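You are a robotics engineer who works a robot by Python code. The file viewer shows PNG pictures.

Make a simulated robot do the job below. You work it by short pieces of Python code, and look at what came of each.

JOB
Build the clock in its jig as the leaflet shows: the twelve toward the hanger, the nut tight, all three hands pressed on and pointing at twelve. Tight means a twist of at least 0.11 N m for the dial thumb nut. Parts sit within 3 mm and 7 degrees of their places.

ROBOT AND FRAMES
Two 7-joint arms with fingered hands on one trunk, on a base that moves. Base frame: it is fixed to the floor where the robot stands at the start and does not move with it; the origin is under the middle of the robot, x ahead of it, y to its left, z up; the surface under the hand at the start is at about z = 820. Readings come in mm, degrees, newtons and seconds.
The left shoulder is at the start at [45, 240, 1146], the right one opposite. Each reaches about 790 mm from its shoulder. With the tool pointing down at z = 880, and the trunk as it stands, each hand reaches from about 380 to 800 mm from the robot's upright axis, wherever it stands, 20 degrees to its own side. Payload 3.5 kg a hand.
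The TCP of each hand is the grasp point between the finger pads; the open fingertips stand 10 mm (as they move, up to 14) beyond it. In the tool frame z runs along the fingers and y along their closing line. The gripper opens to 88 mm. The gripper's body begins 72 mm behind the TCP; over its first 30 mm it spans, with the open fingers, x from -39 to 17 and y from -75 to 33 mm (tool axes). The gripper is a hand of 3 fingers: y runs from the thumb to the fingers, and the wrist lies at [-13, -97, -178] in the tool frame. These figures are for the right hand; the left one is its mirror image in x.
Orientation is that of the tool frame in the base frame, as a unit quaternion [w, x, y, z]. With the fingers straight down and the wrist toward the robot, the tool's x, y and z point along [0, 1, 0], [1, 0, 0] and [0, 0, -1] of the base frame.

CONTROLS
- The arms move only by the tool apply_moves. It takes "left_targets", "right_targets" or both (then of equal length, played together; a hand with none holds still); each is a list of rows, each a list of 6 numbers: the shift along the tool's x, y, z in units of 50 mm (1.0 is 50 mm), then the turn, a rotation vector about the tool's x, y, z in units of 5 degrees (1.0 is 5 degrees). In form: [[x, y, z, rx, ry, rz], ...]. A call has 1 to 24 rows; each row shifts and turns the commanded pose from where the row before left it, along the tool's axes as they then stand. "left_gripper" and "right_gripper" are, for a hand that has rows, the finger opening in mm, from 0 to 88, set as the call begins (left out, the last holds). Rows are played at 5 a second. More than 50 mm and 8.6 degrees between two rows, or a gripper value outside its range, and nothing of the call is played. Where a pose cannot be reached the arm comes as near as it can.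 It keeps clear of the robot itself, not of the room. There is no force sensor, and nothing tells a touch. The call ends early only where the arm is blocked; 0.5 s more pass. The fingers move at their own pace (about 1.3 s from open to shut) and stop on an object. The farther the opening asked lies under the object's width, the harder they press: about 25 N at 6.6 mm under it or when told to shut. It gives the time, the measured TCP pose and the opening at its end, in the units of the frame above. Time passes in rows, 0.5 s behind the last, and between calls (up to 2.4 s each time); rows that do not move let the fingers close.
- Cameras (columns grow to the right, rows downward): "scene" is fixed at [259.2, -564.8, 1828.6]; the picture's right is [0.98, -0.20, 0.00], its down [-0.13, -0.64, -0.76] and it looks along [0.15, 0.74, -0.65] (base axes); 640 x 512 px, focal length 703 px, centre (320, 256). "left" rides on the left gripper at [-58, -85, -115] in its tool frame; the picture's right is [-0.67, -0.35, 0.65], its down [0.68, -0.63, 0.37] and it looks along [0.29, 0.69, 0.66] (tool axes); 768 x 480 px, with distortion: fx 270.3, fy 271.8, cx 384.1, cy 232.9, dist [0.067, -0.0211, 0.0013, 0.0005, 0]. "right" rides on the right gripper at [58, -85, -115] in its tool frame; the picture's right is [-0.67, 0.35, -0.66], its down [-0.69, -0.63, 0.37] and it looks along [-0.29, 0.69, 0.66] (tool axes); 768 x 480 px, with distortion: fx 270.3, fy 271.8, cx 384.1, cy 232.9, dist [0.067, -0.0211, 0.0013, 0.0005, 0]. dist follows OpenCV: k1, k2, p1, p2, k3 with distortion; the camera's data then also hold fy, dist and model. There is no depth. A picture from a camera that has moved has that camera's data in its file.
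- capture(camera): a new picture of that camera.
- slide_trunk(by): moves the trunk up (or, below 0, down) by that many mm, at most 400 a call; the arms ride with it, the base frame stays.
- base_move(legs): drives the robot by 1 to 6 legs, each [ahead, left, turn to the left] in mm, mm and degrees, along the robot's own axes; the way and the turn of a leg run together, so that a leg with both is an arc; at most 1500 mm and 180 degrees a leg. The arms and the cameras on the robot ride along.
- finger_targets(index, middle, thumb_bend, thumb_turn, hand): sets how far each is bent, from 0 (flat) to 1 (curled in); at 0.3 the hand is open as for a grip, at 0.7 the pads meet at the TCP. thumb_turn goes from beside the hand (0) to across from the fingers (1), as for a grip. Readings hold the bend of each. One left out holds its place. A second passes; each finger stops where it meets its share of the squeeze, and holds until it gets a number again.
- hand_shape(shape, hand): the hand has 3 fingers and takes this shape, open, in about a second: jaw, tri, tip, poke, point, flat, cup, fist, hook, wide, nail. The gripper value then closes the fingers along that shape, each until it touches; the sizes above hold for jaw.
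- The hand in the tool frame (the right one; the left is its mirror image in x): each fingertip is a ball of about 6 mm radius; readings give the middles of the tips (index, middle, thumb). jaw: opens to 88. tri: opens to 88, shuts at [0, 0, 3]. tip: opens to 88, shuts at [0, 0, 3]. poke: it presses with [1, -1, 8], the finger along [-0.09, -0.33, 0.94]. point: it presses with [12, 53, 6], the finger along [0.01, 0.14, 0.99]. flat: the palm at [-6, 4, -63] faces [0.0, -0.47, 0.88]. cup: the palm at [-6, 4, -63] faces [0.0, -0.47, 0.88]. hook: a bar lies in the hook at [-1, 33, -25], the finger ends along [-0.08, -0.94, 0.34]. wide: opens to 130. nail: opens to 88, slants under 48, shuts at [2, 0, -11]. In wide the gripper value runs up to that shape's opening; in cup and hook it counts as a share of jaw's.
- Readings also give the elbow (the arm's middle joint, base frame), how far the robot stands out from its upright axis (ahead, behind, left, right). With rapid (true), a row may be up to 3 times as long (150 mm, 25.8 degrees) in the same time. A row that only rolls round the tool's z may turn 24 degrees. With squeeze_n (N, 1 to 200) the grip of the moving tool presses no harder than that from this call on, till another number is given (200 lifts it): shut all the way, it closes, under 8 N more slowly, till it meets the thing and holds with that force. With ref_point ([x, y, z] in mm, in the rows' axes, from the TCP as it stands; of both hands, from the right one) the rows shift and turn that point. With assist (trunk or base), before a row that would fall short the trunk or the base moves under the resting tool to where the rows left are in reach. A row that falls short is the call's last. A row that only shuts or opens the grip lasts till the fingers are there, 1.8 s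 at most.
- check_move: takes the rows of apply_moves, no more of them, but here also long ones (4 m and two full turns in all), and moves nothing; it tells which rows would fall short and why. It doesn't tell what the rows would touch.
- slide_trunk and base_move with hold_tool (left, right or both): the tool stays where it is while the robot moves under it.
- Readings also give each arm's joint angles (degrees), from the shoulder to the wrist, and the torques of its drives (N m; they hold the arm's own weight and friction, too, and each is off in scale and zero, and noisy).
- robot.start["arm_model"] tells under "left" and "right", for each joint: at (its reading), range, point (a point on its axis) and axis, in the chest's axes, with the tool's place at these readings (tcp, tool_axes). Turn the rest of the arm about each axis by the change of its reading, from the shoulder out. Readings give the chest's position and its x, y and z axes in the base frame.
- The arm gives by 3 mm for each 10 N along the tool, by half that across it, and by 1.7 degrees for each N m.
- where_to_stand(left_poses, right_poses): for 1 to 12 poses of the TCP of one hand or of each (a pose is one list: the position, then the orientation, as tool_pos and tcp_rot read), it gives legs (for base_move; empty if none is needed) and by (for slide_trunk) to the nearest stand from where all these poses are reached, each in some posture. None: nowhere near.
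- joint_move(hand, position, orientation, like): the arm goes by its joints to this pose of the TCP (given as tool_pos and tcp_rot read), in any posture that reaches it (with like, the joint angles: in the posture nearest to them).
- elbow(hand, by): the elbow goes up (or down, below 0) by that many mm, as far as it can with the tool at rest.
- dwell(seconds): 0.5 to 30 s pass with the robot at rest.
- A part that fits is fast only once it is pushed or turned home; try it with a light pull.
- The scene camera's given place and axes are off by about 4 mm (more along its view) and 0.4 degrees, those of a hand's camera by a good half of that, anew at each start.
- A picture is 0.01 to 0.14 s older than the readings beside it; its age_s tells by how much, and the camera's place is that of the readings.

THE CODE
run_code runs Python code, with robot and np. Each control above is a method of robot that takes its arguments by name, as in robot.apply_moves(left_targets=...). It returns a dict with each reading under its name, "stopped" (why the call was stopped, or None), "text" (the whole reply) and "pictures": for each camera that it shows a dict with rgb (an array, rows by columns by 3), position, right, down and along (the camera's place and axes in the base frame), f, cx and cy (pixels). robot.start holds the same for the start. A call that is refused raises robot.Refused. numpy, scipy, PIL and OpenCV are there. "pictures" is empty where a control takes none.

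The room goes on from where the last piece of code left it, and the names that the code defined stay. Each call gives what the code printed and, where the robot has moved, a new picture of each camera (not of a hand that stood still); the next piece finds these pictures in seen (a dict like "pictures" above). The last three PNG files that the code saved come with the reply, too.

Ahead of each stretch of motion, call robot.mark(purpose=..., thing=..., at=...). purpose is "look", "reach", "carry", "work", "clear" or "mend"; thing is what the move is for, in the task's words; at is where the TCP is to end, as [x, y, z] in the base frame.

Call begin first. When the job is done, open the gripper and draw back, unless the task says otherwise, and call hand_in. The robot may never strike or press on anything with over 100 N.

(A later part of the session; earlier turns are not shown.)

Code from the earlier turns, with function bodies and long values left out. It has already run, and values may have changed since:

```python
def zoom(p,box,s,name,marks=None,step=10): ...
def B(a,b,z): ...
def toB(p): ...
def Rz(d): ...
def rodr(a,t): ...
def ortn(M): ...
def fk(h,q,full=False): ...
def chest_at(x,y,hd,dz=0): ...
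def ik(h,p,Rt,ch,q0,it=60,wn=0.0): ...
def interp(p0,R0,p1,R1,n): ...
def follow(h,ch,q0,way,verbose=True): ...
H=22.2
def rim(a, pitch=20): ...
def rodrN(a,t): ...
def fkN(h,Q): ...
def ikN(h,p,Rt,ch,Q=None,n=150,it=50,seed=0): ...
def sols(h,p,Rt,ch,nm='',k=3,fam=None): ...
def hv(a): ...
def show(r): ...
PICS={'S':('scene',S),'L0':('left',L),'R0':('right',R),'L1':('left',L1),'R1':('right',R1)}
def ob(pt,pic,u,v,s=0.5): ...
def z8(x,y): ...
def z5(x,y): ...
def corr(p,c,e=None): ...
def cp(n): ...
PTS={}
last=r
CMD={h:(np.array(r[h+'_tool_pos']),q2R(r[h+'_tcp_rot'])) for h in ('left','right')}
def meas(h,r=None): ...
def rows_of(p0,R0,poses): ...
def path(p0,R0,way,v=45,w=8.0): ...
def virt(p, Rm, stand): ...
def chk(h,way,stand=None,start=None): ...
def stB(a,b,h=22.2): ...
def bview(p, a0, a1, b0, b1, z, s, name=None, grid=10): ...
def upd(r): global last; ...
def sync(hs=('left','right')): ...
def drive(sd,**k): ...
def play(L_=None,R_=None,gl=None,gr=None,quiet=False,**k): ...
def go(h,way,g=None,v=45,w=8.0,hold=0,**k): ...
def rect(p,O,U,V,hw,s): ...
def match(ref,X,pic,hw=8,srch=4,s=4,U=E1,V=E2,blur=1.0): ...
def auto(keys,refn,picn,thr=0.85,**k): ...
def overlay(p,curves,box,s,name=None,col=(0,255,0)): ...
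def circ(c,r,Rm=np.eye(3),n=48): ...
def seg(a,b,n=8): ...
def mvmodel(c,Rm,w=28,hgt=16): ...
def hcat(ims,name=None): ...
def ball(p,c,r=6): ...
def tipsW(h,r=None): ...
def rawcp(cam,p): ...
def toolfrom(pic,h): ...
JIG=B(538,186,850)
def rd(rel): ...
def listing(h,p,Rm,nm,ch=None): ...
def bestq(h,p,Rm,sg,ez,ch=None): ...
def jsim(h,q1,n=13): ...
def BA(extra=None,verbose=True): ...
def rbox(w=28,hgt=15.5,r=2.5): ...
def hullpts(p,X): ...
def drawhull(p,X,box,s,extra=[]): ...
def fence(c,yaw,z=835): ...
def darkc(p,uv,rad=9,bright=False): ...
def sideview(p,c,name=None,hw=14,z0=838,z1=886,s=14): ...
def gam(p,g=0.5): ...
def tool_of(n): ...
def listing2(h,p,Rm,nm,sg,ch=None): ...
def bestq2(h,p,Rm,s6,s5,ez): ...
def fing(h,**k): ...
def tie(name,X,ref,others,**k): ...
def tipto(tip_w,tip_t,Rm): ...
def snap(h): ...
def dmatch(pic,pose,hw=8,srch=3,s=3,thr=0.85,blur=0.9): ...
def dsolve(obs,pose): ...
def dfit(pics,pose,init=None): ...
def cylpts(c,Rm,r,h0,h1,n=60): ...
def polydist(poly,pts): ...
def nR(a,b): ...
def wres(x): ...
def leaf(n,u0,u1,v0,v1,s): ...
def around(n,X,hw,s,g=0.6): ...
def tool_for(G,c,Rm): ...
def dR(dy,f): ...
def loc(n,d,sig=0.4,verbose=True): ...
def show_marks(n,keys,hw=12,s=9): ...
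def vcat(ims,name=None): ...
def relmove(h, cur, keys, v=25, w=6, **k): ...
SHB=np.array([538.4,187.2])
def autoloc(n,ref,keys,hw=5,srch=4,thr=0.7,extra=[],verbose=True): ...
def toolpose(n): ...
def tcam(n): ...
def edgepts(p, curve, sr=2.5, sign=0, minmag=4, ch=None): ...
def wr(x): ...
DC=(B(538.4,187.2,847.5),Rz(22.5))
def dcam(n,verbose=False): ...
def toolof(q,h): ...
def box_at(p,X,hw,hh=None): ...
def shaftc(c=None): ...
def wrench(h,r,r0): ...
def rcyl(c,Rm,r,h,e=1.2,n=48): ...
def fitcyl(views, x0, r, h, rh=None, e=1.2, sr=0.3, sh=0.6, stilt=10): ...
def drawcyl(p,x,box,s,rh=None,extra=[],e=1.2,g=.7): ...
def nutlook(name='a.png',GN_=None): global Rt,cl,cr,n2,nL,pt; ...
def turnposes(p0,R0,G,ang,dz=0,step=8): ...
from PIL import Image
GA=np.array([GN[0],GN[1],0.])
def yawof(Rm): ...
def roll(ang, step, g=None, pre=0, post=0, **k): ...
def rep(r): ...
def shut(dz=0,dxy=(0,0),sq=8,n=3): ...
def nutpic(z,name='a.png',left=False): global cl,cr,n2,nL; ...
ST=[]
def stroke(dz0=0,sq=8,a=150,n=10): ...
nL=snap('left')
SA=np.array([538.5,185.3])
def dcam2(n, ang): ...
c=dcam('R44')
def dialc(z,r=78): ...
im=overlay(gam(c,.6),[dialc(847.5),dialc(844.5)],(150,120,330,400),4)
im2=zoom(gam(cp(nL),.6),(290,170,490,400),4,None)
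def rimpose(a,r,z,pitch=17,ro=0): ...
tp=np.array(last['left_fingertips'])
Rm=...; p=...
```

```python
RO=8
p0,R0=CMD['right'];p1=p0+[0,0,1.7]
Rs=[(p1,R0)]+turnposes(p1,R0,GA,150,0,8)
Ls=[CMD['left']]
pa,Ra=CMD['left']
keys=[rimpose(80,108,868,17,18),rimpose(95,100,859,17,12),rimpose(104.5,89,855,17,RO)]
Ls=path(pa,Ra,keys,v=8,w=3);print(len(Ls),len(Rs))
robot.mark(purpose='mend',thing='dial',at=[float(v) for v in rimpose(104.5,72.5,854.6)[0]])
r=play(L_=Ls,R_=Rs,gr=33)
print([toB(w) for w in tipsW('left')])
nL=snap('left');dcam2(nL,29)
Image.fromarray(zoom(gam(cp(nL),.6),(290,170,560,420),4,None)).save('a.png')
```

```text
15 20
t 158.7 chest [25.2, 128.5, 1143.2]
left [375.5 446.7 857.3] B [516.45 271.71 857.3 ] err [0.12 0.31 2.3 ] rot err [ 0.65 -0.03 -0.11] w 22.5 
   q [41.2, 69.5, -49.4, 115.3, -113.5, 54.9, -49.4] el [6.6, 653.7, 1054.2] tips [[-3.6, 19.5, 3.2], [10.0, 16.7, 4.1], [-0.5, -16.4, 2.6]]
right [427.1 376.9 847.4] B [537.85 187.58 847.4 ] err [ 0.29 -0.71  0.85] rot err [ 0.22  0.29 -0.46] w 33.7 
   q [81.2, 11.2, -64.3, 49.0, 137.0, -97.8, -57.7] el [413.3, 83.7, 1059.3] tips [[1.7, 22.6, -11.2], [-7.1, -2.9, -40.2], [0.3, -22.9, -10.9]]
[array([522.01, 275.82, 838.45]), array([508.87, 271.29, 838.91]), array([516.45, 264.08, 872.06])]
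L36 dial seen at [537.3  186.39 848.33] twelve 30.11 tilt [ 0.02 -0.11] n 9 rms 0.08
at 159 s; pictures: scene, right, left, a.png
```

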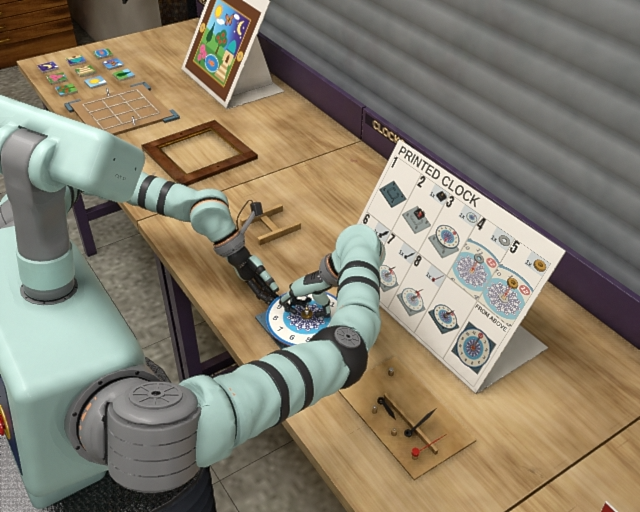

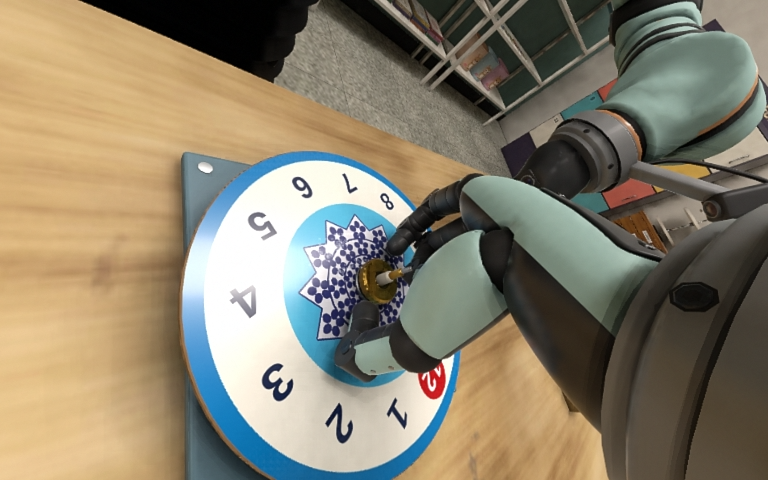

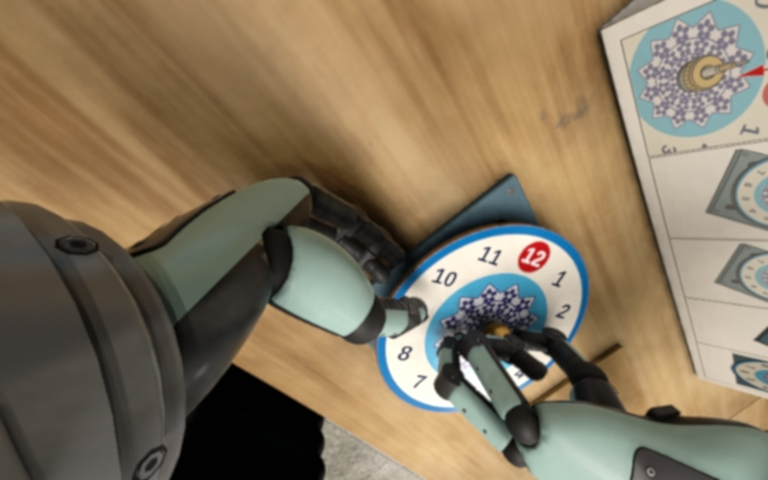

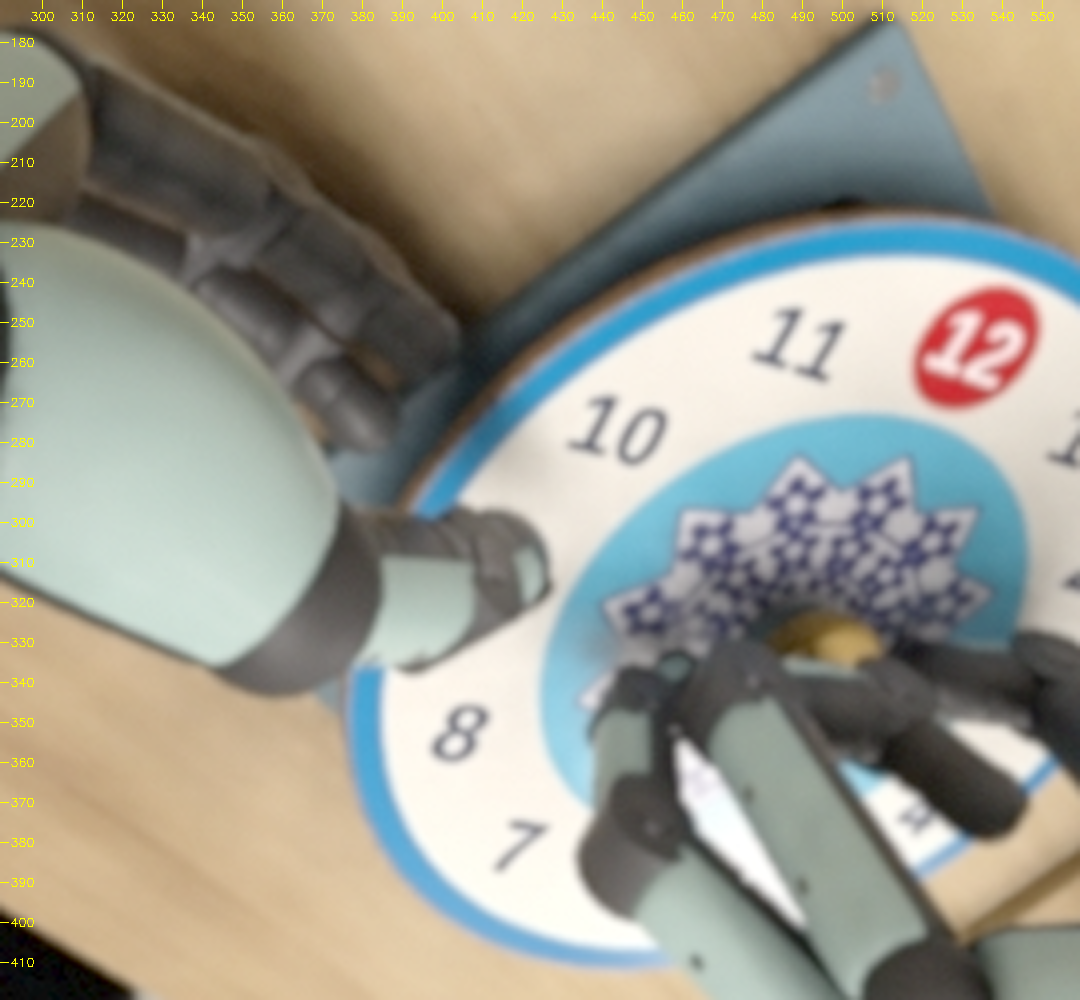

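```python
r0=last
r=go('left',[(*rimpose(104.5,86,853.6,17,RO),3),(*rimpose(104.5,72.5,853.6,17,RO),5)],squeeze_n=8)
print([toB(w) for w in tipsW('left')],wrench('left',r,r0),r['left_joint torques'],r0['left_joint torques'])
nL=snap('left');dcam2(nL,29)
Image.fromarray(zoom(gam(cp(nL),.6),(290,170,560,420),4,None)).save('a.png')
```

```text
t 160.1 chest [24.0, 127.1, 1143.6]
left [383.3 434.5 856.3] B [519.06 257.46 856.3 ] err [-1.94  1.34  2.7 ] rot err [ 0.47  0.27 -0.24] w 22.5 
   q [42.9, 67.1, -50.5, 114.9, -116.2, 56.1, -46.9] el [23.1, 650.6, 1046.7] tips [[-3.6, 19.5, 3.2], [9.6, 13.9, 5.0], [-0.5, -16.4, 2.6]]
[array([524.52, 261.55, 837.41]), array([511.79, 255.39, 840.39]), array([519.13, 249.85, 871.07])] [-5.45  2.94  1.3 ] [7.15, 4.57, 2.78, 1.5, 0.0, 0.05, 0.08] [4.91, 5.79, 1.71, 2.22, 0.44, 0.65, 0.08]
L37 dial seen at [537.31 186.69 848.74] twelve 29.92 tilt [ 0.1  -0.92] n 9 rms 0.17
at 160 s; pictures: scene, left, a.png
```

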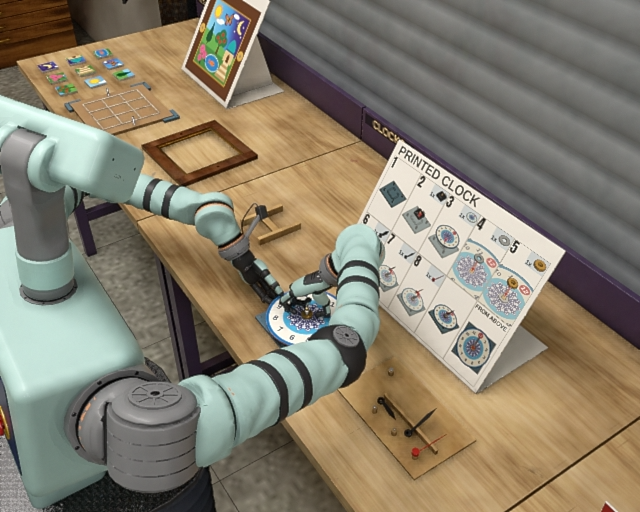

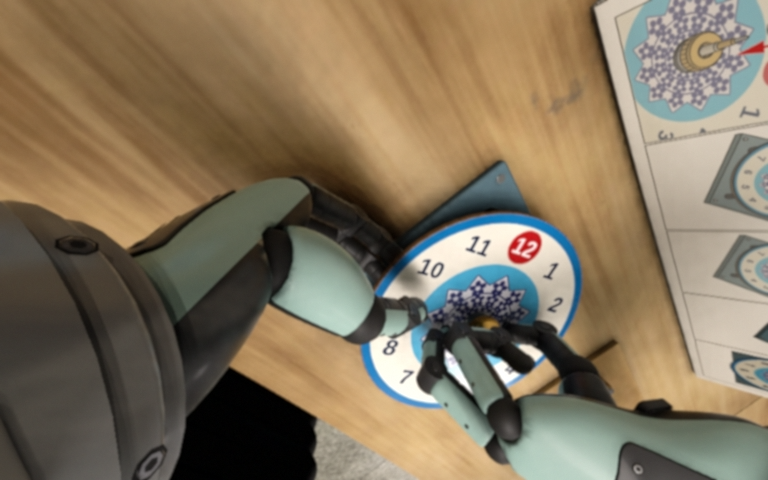

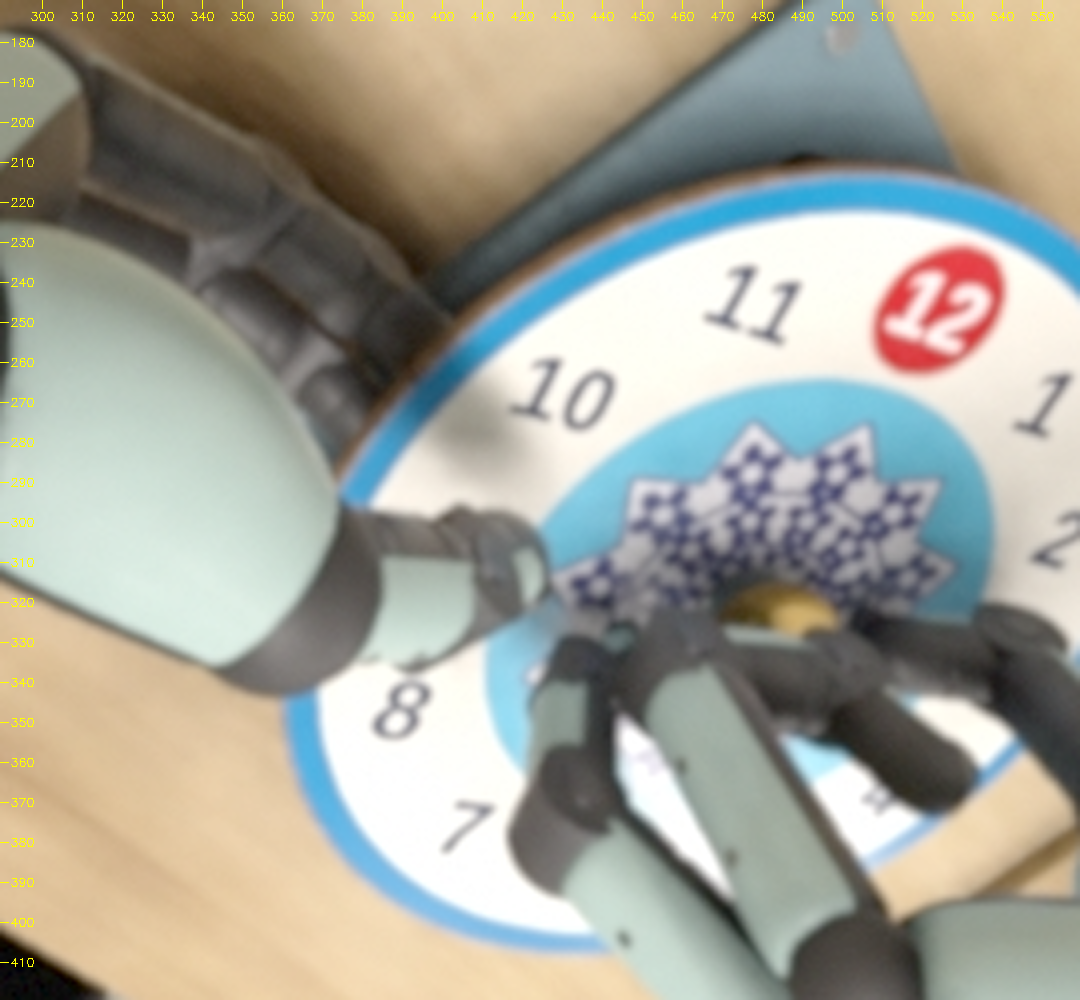

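```python
r0=last
r=go('left',[(*rimpose(104.5,72,856.2,21,RO),3)],w=2.5,quiet=True)
print(toB(meas('left')[0]),r['left_fingertips'],[toB(w) for w in tipsW('left')],r['left_joint torques'])
r1=fing('left',index=0.68,middle=0.68,thumb_bend=0.8)
print(toB(meas('left')[0]),[toB(w) for w in tipsW('left')],wrench('left',r1,r),r1['left_joint torques'])
nL=snap('left');dcam2(nL,29)
Image.fromarray(zoom(gam(cp(nL),.6),(290,170,560,420),4,None)).save('a.png')
```

```text
[518.22 254.89 854.9 ] [[-3.6, 19.5, 3.2], [9.1, 14.8, 4.5], [-0.5, -16.4, 2.6]] [array([523.41, 259.99, 836.18]), array([511.15, 254.53, 838.41]), array([518.52, 246.51, 869.24])] [8.62, 5.33, 5.2, 2.34, 0.15, -0.31, -0.07]
162.6 [0.6, 0.62, 0.75, 1.0] [[-6.1, 13.7, 4.9], [10.2, 11.6, 6.1], [-2.1, 3.1, -0.8]] 0.0 fingers
[520.72 255.71 855.3 ] [array([528.45, 257.6 , 841.68]), array([512.79, 252.49, 841.07]), array([522.72, 258.01, 852.99])] [-0.88  0.9   0.77] [8.98, 5.07, 4.86, 2.27, 0.12, -0.39, 0.03]
L38 dial seen at [538.07 186.25 848.27] twelve 30.04 tilt [ 0.11 -0.59] n 9 rms 0.09
at 163 s; pictures: scene, left, a.png
```

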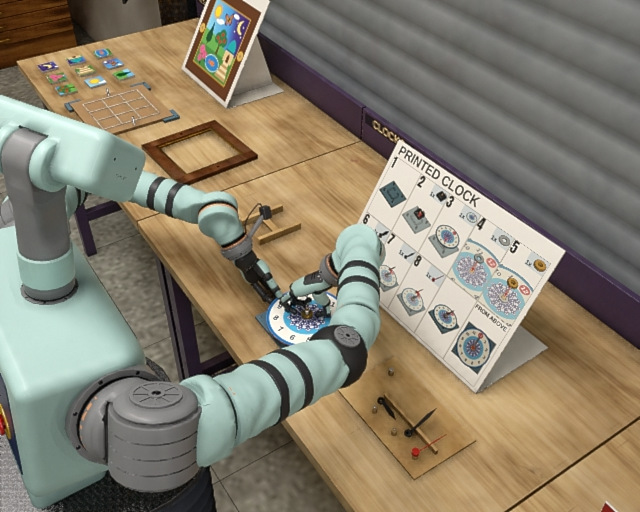

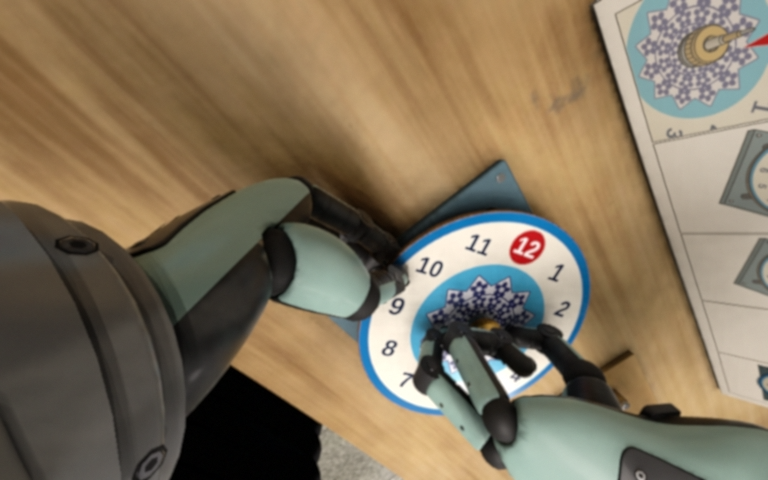

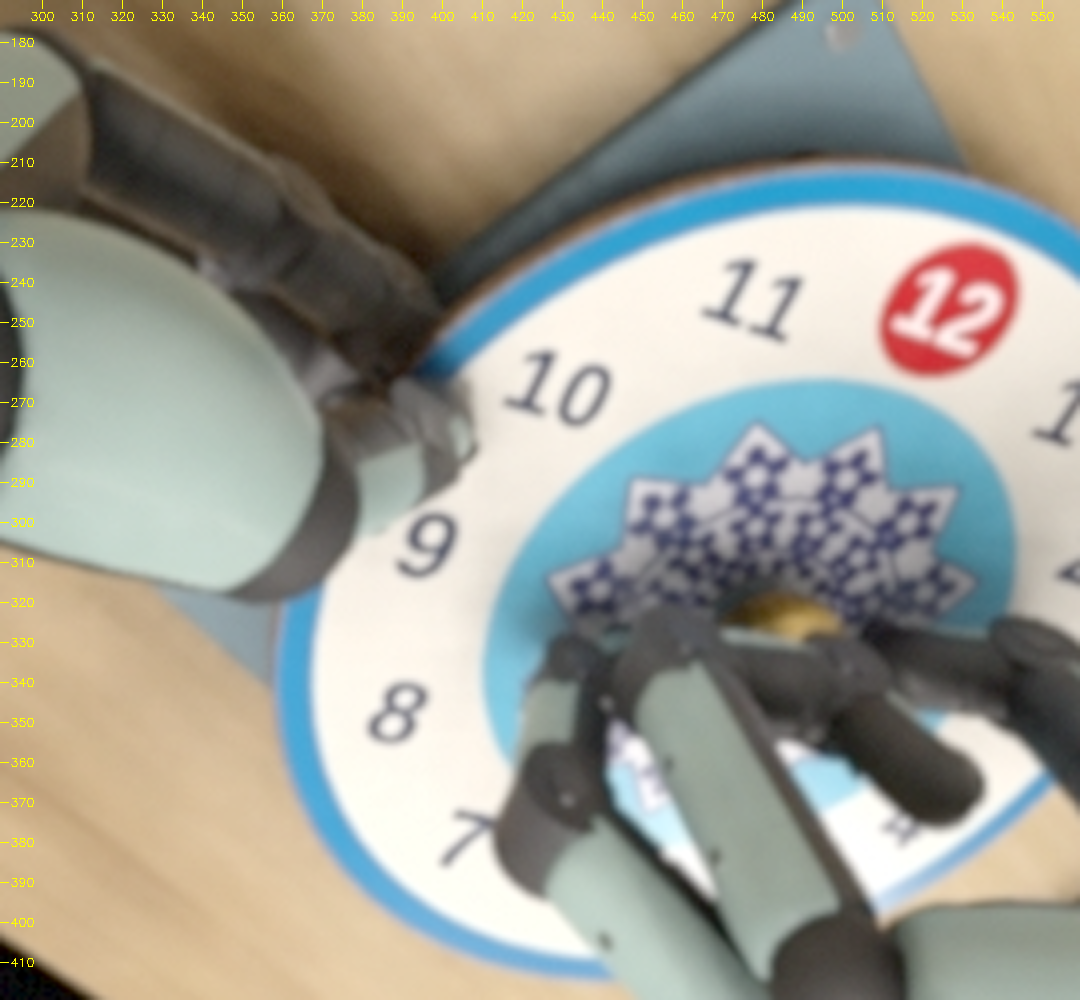

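```python
p0,R0=CMD['left'];c=B(538.2,185.8,0)
Ls=[]
for t in np.arange(1,11)/10:
    s=t*t*(3-2*t)*.5+t*.5;Q=Rz(-29.5*s);Ls.append((c+Q@(p0-c),Q@R0))
pr,Rr=CMD['right'];print(toB(pr))
Rs=[(pr+[0,0,-1.2],Rr)]*10
robot.mark(purpose='mend',thing='dial',at=[float(v) for v in Ls[-1][0]])
r=play(L_=Ls,R_=Rs,gr=0,squeeze_n=8)
nL=snap('left');dcam2(nL,0);n2=snap('right');dcam2(n2,0)
print([toB(w) for w in tipsW('left')])
```

```text
[537.85 188.35 846.55]
t 165.1 chest [26.8, 129.1, 1143.5]
left [418.5 444.6 854.6] B [555.46 253.52 854.6 ] err [-0.81 -1.68 -1.6 ] rot err [-0.31  0.06 -0.1 ] w 0.0 
   q [59.1, 58.2, -58.8, 89.1, -97.4, 75.8, -99.4] el [96.5, 637.0, 1059.9] tips [[-5.6, 14.9, 5.1], [10.6, 13.0, 6.7], [-2.6, 4.0, -2.6]]
right [427.9 378.5 845.5] B [539.19 188.76 845.5 ] err [1.09 0.89 0.15] rot err [0.13 0.22 0.12] w 16.6 
   q [81.3, 10.7, -64.2, 48.0, 137.1, -98.4, -58.2] el [412.3, 84.9, 1062.1] tips [[2.5, 13.4, -10.5], [-7.3, -2.4, -49.1], [2.3, -15.6, -11.5]]
L39 dial seen at [538.77 185.68 849.5 ] twelve 0.82 tilt [-0.04  0.28] n 7 rms 0.10
R45 dial seen at [540.2  185.43 848.96] twelve 0.89 tilt [0.24 0.55] n 12 rms 0.23
[array([562.84, 251.7 , 839.71]), array([546.74, 254.63, 838.82]), array([559.45, 256.28, 852.15])]
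at 165 s; pictures: scene, right, left
```

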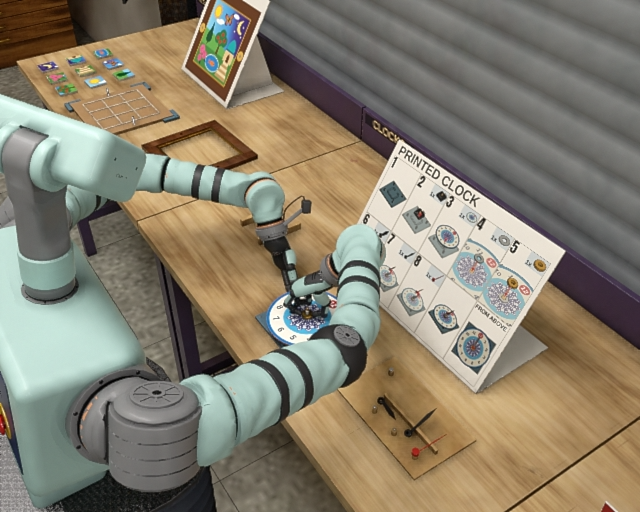

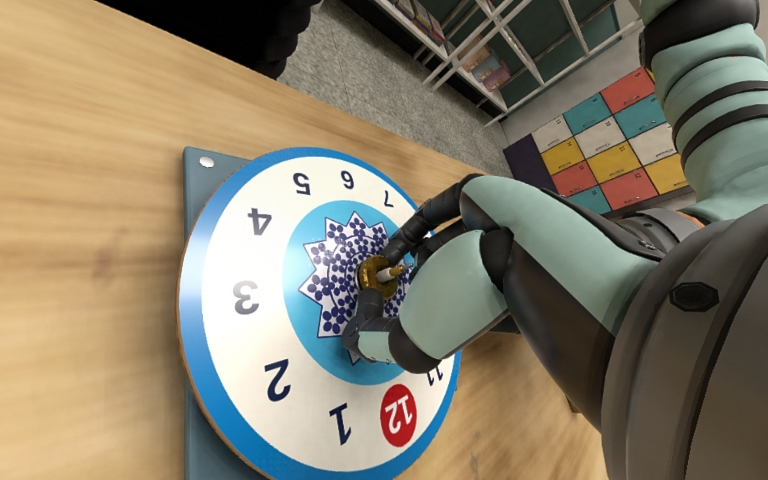

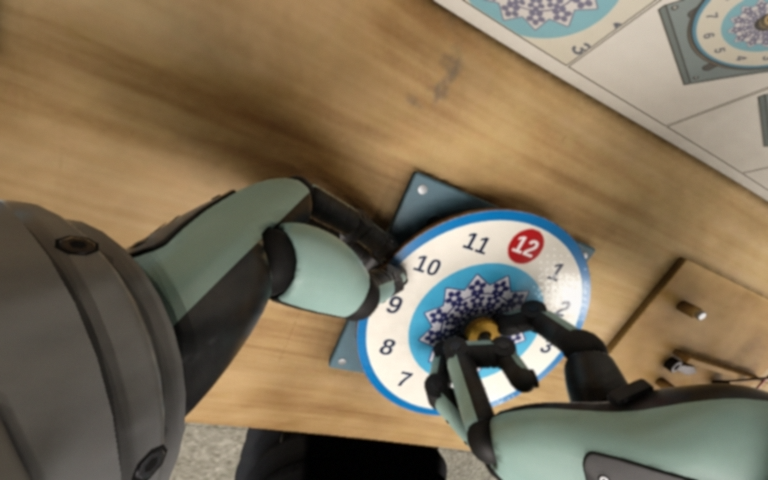

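```python
pl,Rl0=CMD['left'];pr,Rr=CMD['right']
Rs=turnposes(pr,Rr,GA,-150,0,8)
Ls=[(pl+[0,0,min(1.0,.5*(i+1))],Rl0) for i in range(len(Rs))]
robot.mark(purpose='work',thing='dial thumb nut',at=[float(v) for v in Rs[-1][0]])
r0=last
r=play(L_=Ls,R_=Rs,quiet=True);rep(r)
nL=snap('left');dcam2(nL,0);ST.append(snap('right'))
hcat([sideview(dcam(n),B(*SHB,855),None,14,834,880,16) for n in ST[-3:]],'a.png')
```

```text
t 169.3 yaw -15.0 (cmd -15.0) axis [537.53 183.47 845.1 ] err [-0.13 -2.54 -0.25] w 16.3 tips [2.5, 13.4, -10.5] [2.3, -15.6, -11.5] tq [13.39, 1.67, 7.21, 0.07, -0.43, -0.64, 0.06]
L40 dial seen at [538.3  184.37 846.94] twelve 0.25 tilt [-0.3  -0.77] n 11 rms 0.18
R43 dial seen at [537.88 185.22 847.45] twelve 1.07 tilt [-0.21  0.08] n 12 rms 0.14
R44 dial seen at [537.92 184.56 847.73] twelve -0.64 tilt [-0.25  0.04] n 6 rms 0.12
R46 dial seen at [538.75 184.26 848.41] twelve 0.18 tilt [-0.1  -0.54] n 12 rms 0.16
at 169 s; pictures: scene, right, a.png
```

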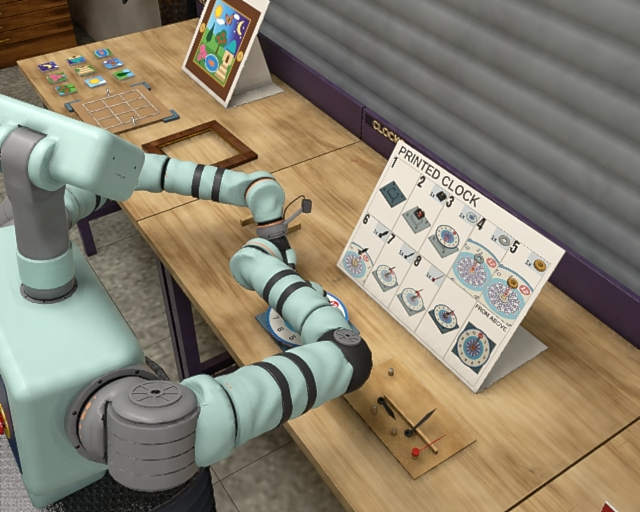

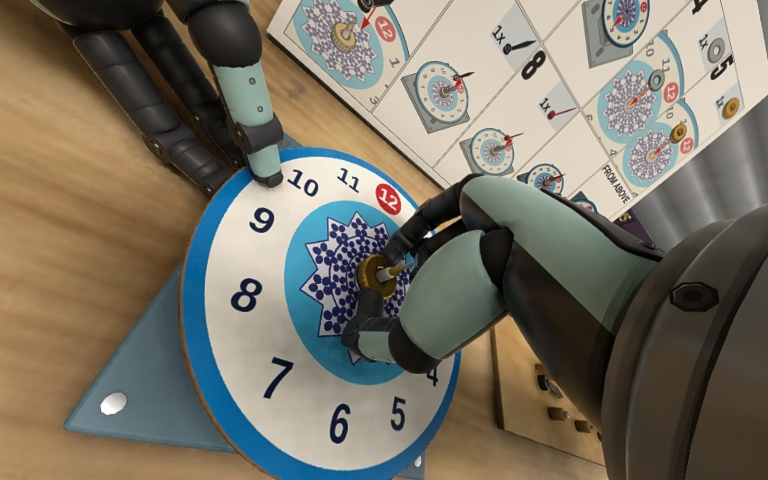

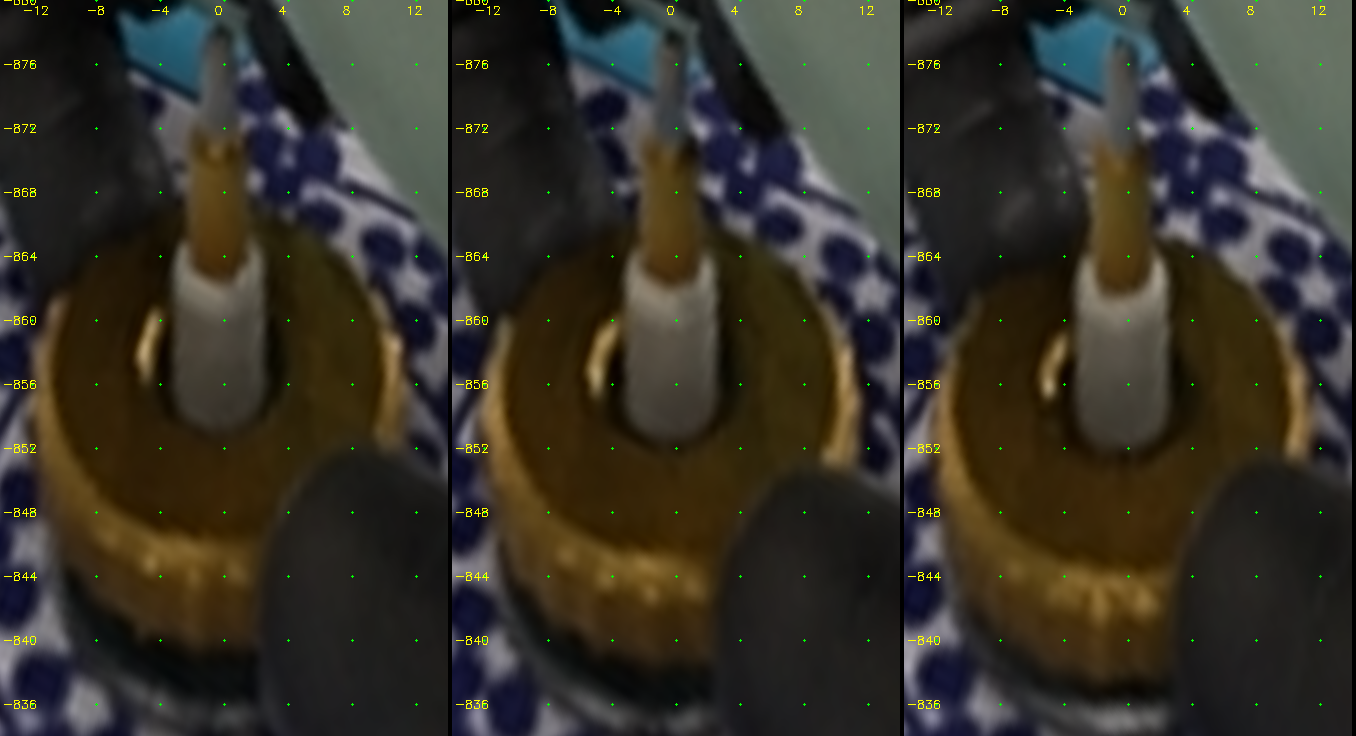

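```python
def stroke2(sq=8,a=150,n=10,lift=1.3,dz=0):
    rows=[[0,0,-lift/50,0,0,0]]+[[0,0,0,0,0,-a/8/5]]*8
    r=robot.apply_moves(right_targets=rows,ref_point=[float(v) for v in GA],right_gripper=33);upd(r)
    p,Rm=CMD['right'];CMD['right']=turnposes(p+[0,0,lift],Rm,GA,a)[-1]
    if r['stopped']:print('STOPPED',r['text']);return
    ra=shut(-lift+dz,(0,0),sq,3);na=snap('right')
    rb=roll(-a,a/n);nb=snap('right');ST.append(nb)
    print('left tq',ra['left_joint torques'],rb['left_joint torques'],'F',wrench('left',rb,ra))
    return na,nb
na,nb=stroke2()
hcat([sideview(dcam(n),B(*SHB,855),None,14,834,880,16) for n in ST[-2:]+[na]],'a.png')
```

```text
t 172.7 yaw 135.0 (cmd 135.0) axis [538.58 185.1  844.1 ] err [ 0.91 -0.92 -1.25] w 20.0 tips [2.0, 16.0, -10.6] [2.0, -16.2, -11.0] tq [15.16, 2.67, 6.52, 0.3, 0.43, -0.05, 0.03]
t 175.1 yaw -15.1 (cmd -15.0) axis [537.81 184.66 845.4 ] err [ 0.13 -1.36  0.05] w 16.4 tips [1.6, 14.6, -10.4] [1.9, -16.2, -11.7] tq [13.5, 2.79, 7.27, -0.35, -0.29, -0.68, 0.1]
left tq [12.58, 4.9, 5.83, 2.05, 0.46, -0.01, -0.05] [12.55, 5.11, 5.89, 2.02, 0.32, -0.03, 0.0] F [-0.31 -0.39  0.38]
R46 dial seen at [538.75 184.26 848.41] twelve 0.18 tilt [-0.1  -0.54] n 12 rms 0.16
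R48 dial seen at [539.12 184.73 849.81] twelve 0.26 tilt [-0.25 -0.52] n 12 rms 0.15
R47 dial seen at [540.11 184.22 849.15] twelve 0.22 tilt [ 0.17 -0.39] n 9 rms 0.19
at 175 s; pictures: scene, a.png
```

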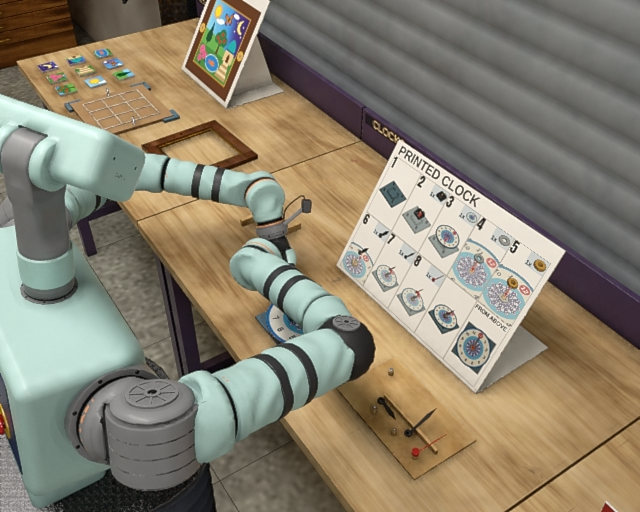

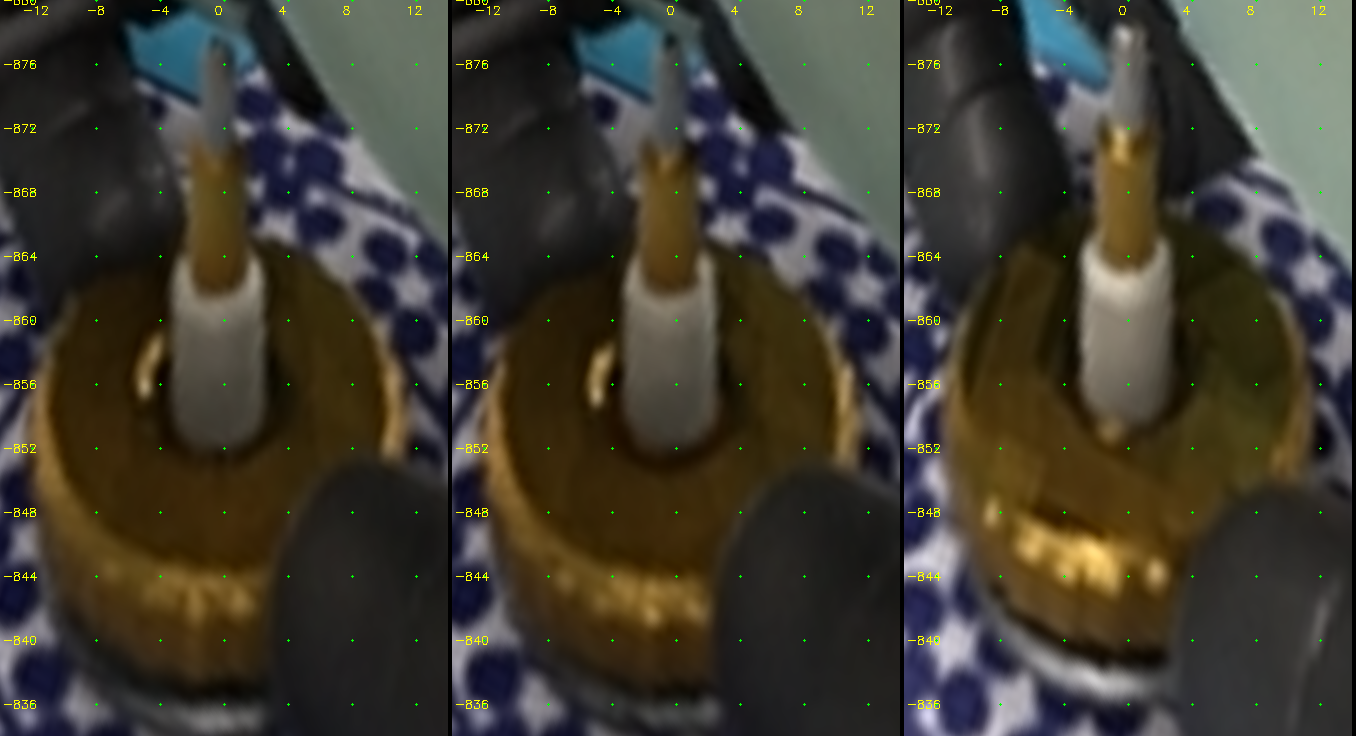

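```python
na,nb=stroke2(sq=8,n=12,dz=-0.2)
hcat([sideview(dcam(n),B(*SHB,855),None,14,834,880,16) for n in ST[-2:]+[na]],'a.png')
print(last['right_bend'],last['right_joint angles'])
```

```text
t 178.4 yaw 134.8 (cmd 135.0) axis [536.79 184.96 845.71] err [-0.87 -1.06  0.55] w 19.9 tips [2.2, 14.0, -10.5] [1.4, -19.4, -10.6] tq [14.77, 2.86, 6.1, 0.2, 0.25, 0.02, 0.04]
t 181.2 yaw -14.9 (cmd -15.0) axis [537.08 184.73 845.01] err [-0.59 -1.28 -0.15] w 15.3 tips [2.2, 13.3, -10.0] [1.2, -15.7, -11.2] tq [14.05, 1.74, 7.85, -0.47, -0.58, -0.09, 0.14]
left tq [12.38, 5.16, 5.85, 1.91, 0.37, -0.05, 0.0] [12.93, 4.26, 5.92, 2.44, 0.7, 0.08, -0.05] F [ 1.05  1.2  -0.99]
R48 dial seen at [539.12 184.73 849.81] twelve 0.26 tilt [-0.25 -0.52] n 12 rms 0.15
R50 dial seen at [538.95 185.35 849.18] twelve -0.42 tilt [-1.2   0.06] n 12 rms 0.13
R49 dial seen at [539.16 185.2  848.62] twelve 0.18 tilt [ 0.24 -0.35] n 11 rms 0.24
[0.72, 1.0, 0.5, 1.0] [89.7, 14.7, -87.1, 88.6, 80.3, -108.3, 147.8]
at 181 s; pictures: scene, a.png
```

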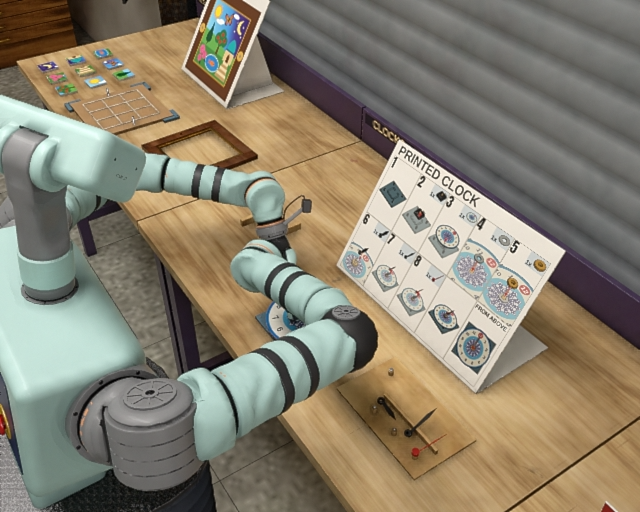

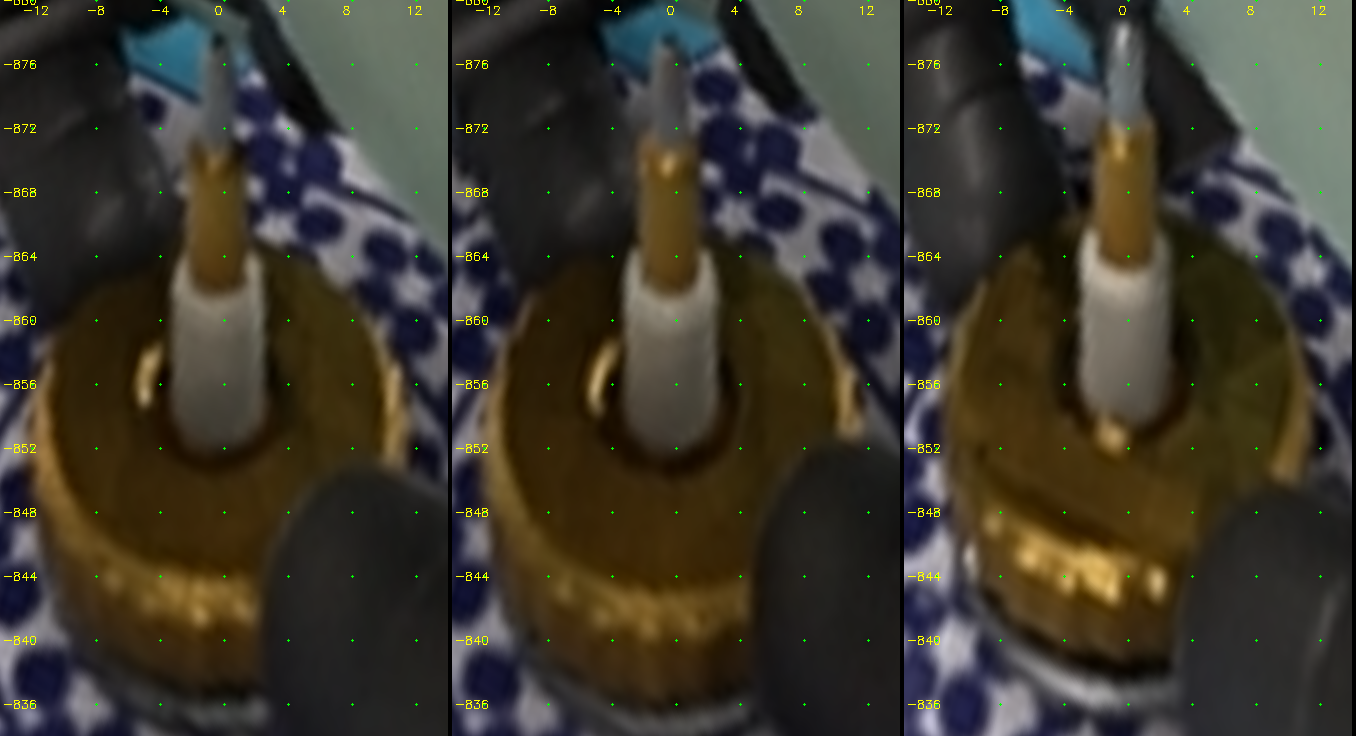

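```python
for n in ['R44','R46','R47','R48','R49','R50']:
    c_=dcam(n);pt,Rt=toolof(c_,'right');print('   nut top in tool',Rt.T@(B(*SHB,855)-pt))
hcat([zoom(gam(cp(n),.6),(330,220,450,370),6,None) for n in ['R48','R50']],'a.png')
nL=snap('left');dcam2(nL,0)
Image.fromarray(PICS['R50'][1]['rgb']).save('r.png');Image.fromarray(PICS[nL][1]['rgb']).save('l.png')
print([toB(w) for w in tipsW('left')],toB(meas('left')[0]),toB(CMD['left'][0]))
```

```text
R44 dial seen at [537.92 184.56 847.73] twelve -0.64 tilt [-0.25  0.04] n 6 rms 0.12
   nut top in tool [  0.87  -0.74 -11.62]
R46 dial seen at [538.75 184.26 848.41] twelve 0.18 tilt [-0.1  -0.54] n 12 rms 0.16
   nut top in tool [  1.19  -0.66 -10.98]
R47 dial seen at [540.11 184.22 849.15] twelve 0.22 tilt [ 0.17 -0.39] n 9 rms 0.19
   nut top in tool [  1.32  -1.16 -11.56]
R48 dial seen at [539.12 184.73 849.81] twelve 0.26 tilt [-0.25 -0.52] n 12 rms 0.15
   nut top in tool [  0.99  -0.34 -11.15]
R49 dial seen at [539.16 185.2  848.62] twelve 0.18 tilt [ 0.24 -0.35] n 11 rms 0.24
   nut top in tool [  0.97  -2.41 -11.53]
R50 dial seen at [538.95 185.35 849.18] twelve -0.42 tilt [-1.2   0.06] n 12 rms 0.13
   nut top in tool [  2.91  -1.2  -11.9 ]
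L41 dial seen at [537.99 185.54 847.01] twelve -0.25 tilt [-1.12 -0.13] n 10 rms 0.15
[array([564.34, 251.13, 842.22]), array([548.77, 253.84, 840.85]), array([559.79, 255.06, 854.5 ])] [556.95 252.91 857.1 ] [556.85 254.76 857.2 ]
at 181 s; pictures: a.png, r.png, l.png
```

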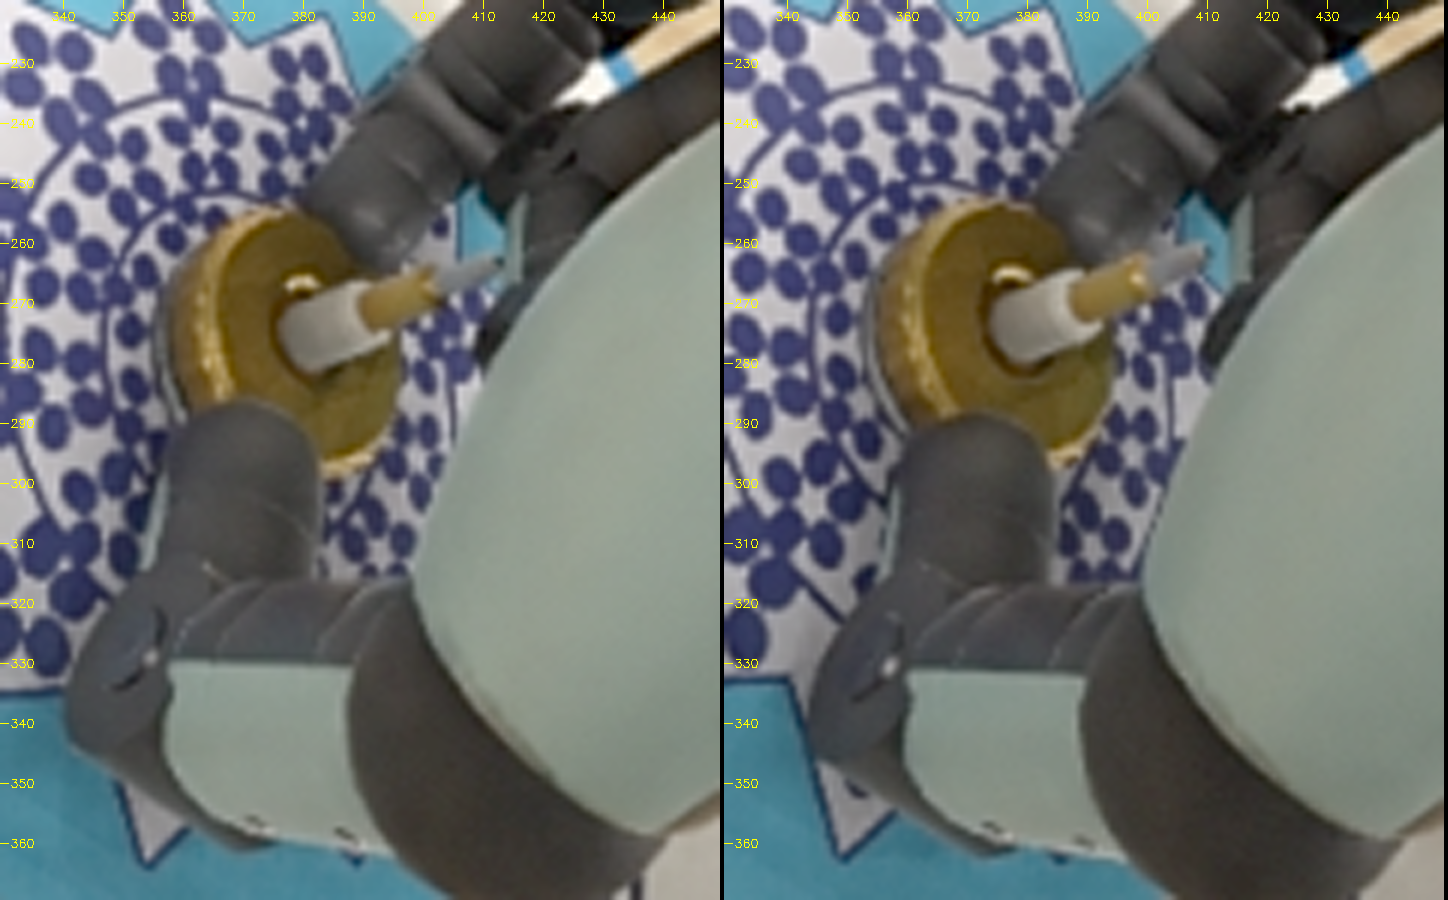

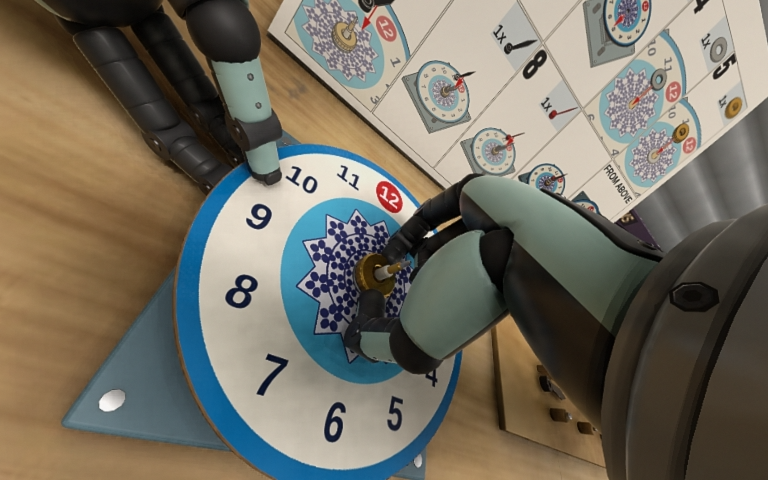

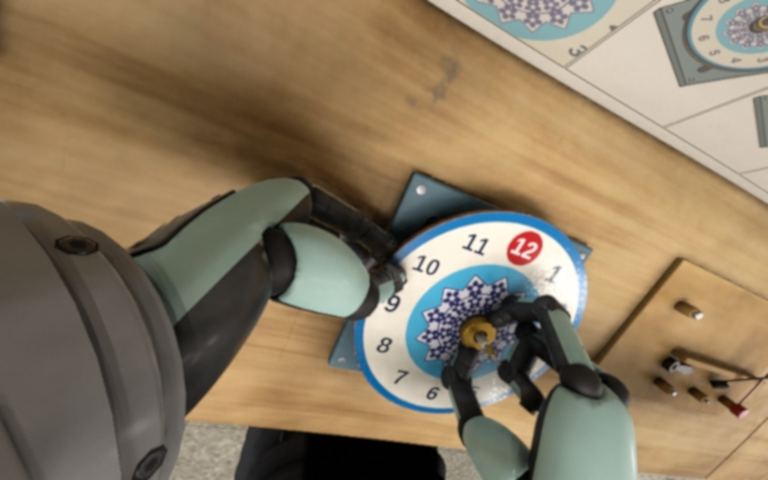

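```python
lift=1.3;a=60
rows=[[0,0,-lift/50,0,0,0]]+[[0,0,0,0,0,-a/4/5]]*4
r=robot.apply_moves(right_targets=rows,ref_point=[float(v) for v in GA],right_gripper=33);upd(r)
p,Rm=CMD['right'];CMD['right']=turnposes(p+[0,0,lift],Rm,GA,a)[-1];rep(r)
n0=snap('right');c_=dcam(n0);pt,Rt=toolof(c_,'right');print('   nut top in tool',Rt.T@(B(*SHB,855)-pt))
ra=shut(-lift-0.2,(0,0),16,5);na=snap('right');c_=dcam(na);pt,Rt=toolof(c_,'right');print('   nut top in tool',Rt.T@(B(*SHB,855)-pt))
rb=roll(-30,7.5);nb=snap('right');c_=dcam(nb);pt,Rt=toolof(c_,'right');print('   nut top in tool',Rt.T@(B(*SHB,855)-pt))
print('left F',wrench('left',rb,ra),wrench('left',rb,r),rb['left_joint torques'],r['left_joint torques'])
hcat([zoom(gam(cp(n),.6),(340,230,430,350),7,None) for n in [n0,na,nb]],'a.png')
```

```text
t 182.7 yaw 45.1 (cmd 45.0) axis [537.01 184.02 845.69] err [-0.66 -1.99 -0.75] w 32.4 tips [0.8, 23.5, -9.7] [0.3, -22.5, -11.2] tq [13.76, 2.35, 7.61, 0.07, -0.04, -0.05, 0.05]
R51 dial seen at [539.03 185.88 848.73] twelve 0.09 tilt [-0.04 -0.05] n 13 rms 0.12
   nut top in tool [ 1.33 -0.56 -9.88]
t 184.2 yaw 44.8 (cmd 45.0) axis [539.24 184.2  845.1 ] err [ 1.57 -1.82  0.15] w 17.0 tips [2.3, 12.8, -9.3] [-0.3, -16.3, -11.7] tq [12.93, 2.53, 7.51, 1.01, 0.24, 0.1, 0.13]
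R52 dial seen at [538.02 184.35 848.3 ] twelve -0.05 tilt [-0.61  0.1 ] n 13 rms 0.13
   nut top in tool [  2.65  -1.26 -12.07]
t 185.4 yaw 15.1 (cmd 15.0) axis [539.69 181.75 844.7 ] err [ 2.02 -4.26 -0.25] w 13.6 tips [1.7, 10.7, -10.7] [-2.2, -14.8, -11.5] tq [13.67, -1.16, 8.32, 1.71, 0.07, 0.81, 0.23]
R53 dial seen at [538.06 185.45 849.94] twelve -0.34 tilt [-0.9   0.57] n 13 rms 0.10
   nut top in tool [  6.69  -2.34 -12.08]
left F [-0.06  3.5   0.23] [-0.8   2.95  0.53] [12.84, 4.55, 5.97, 2.04, 0.5, -0.23, 0.02] [12.27, 6.16, 5.88, 1.75, 0.27, -0.05, 0.0]
at 185 s; pictures: scene, right, a.png
```

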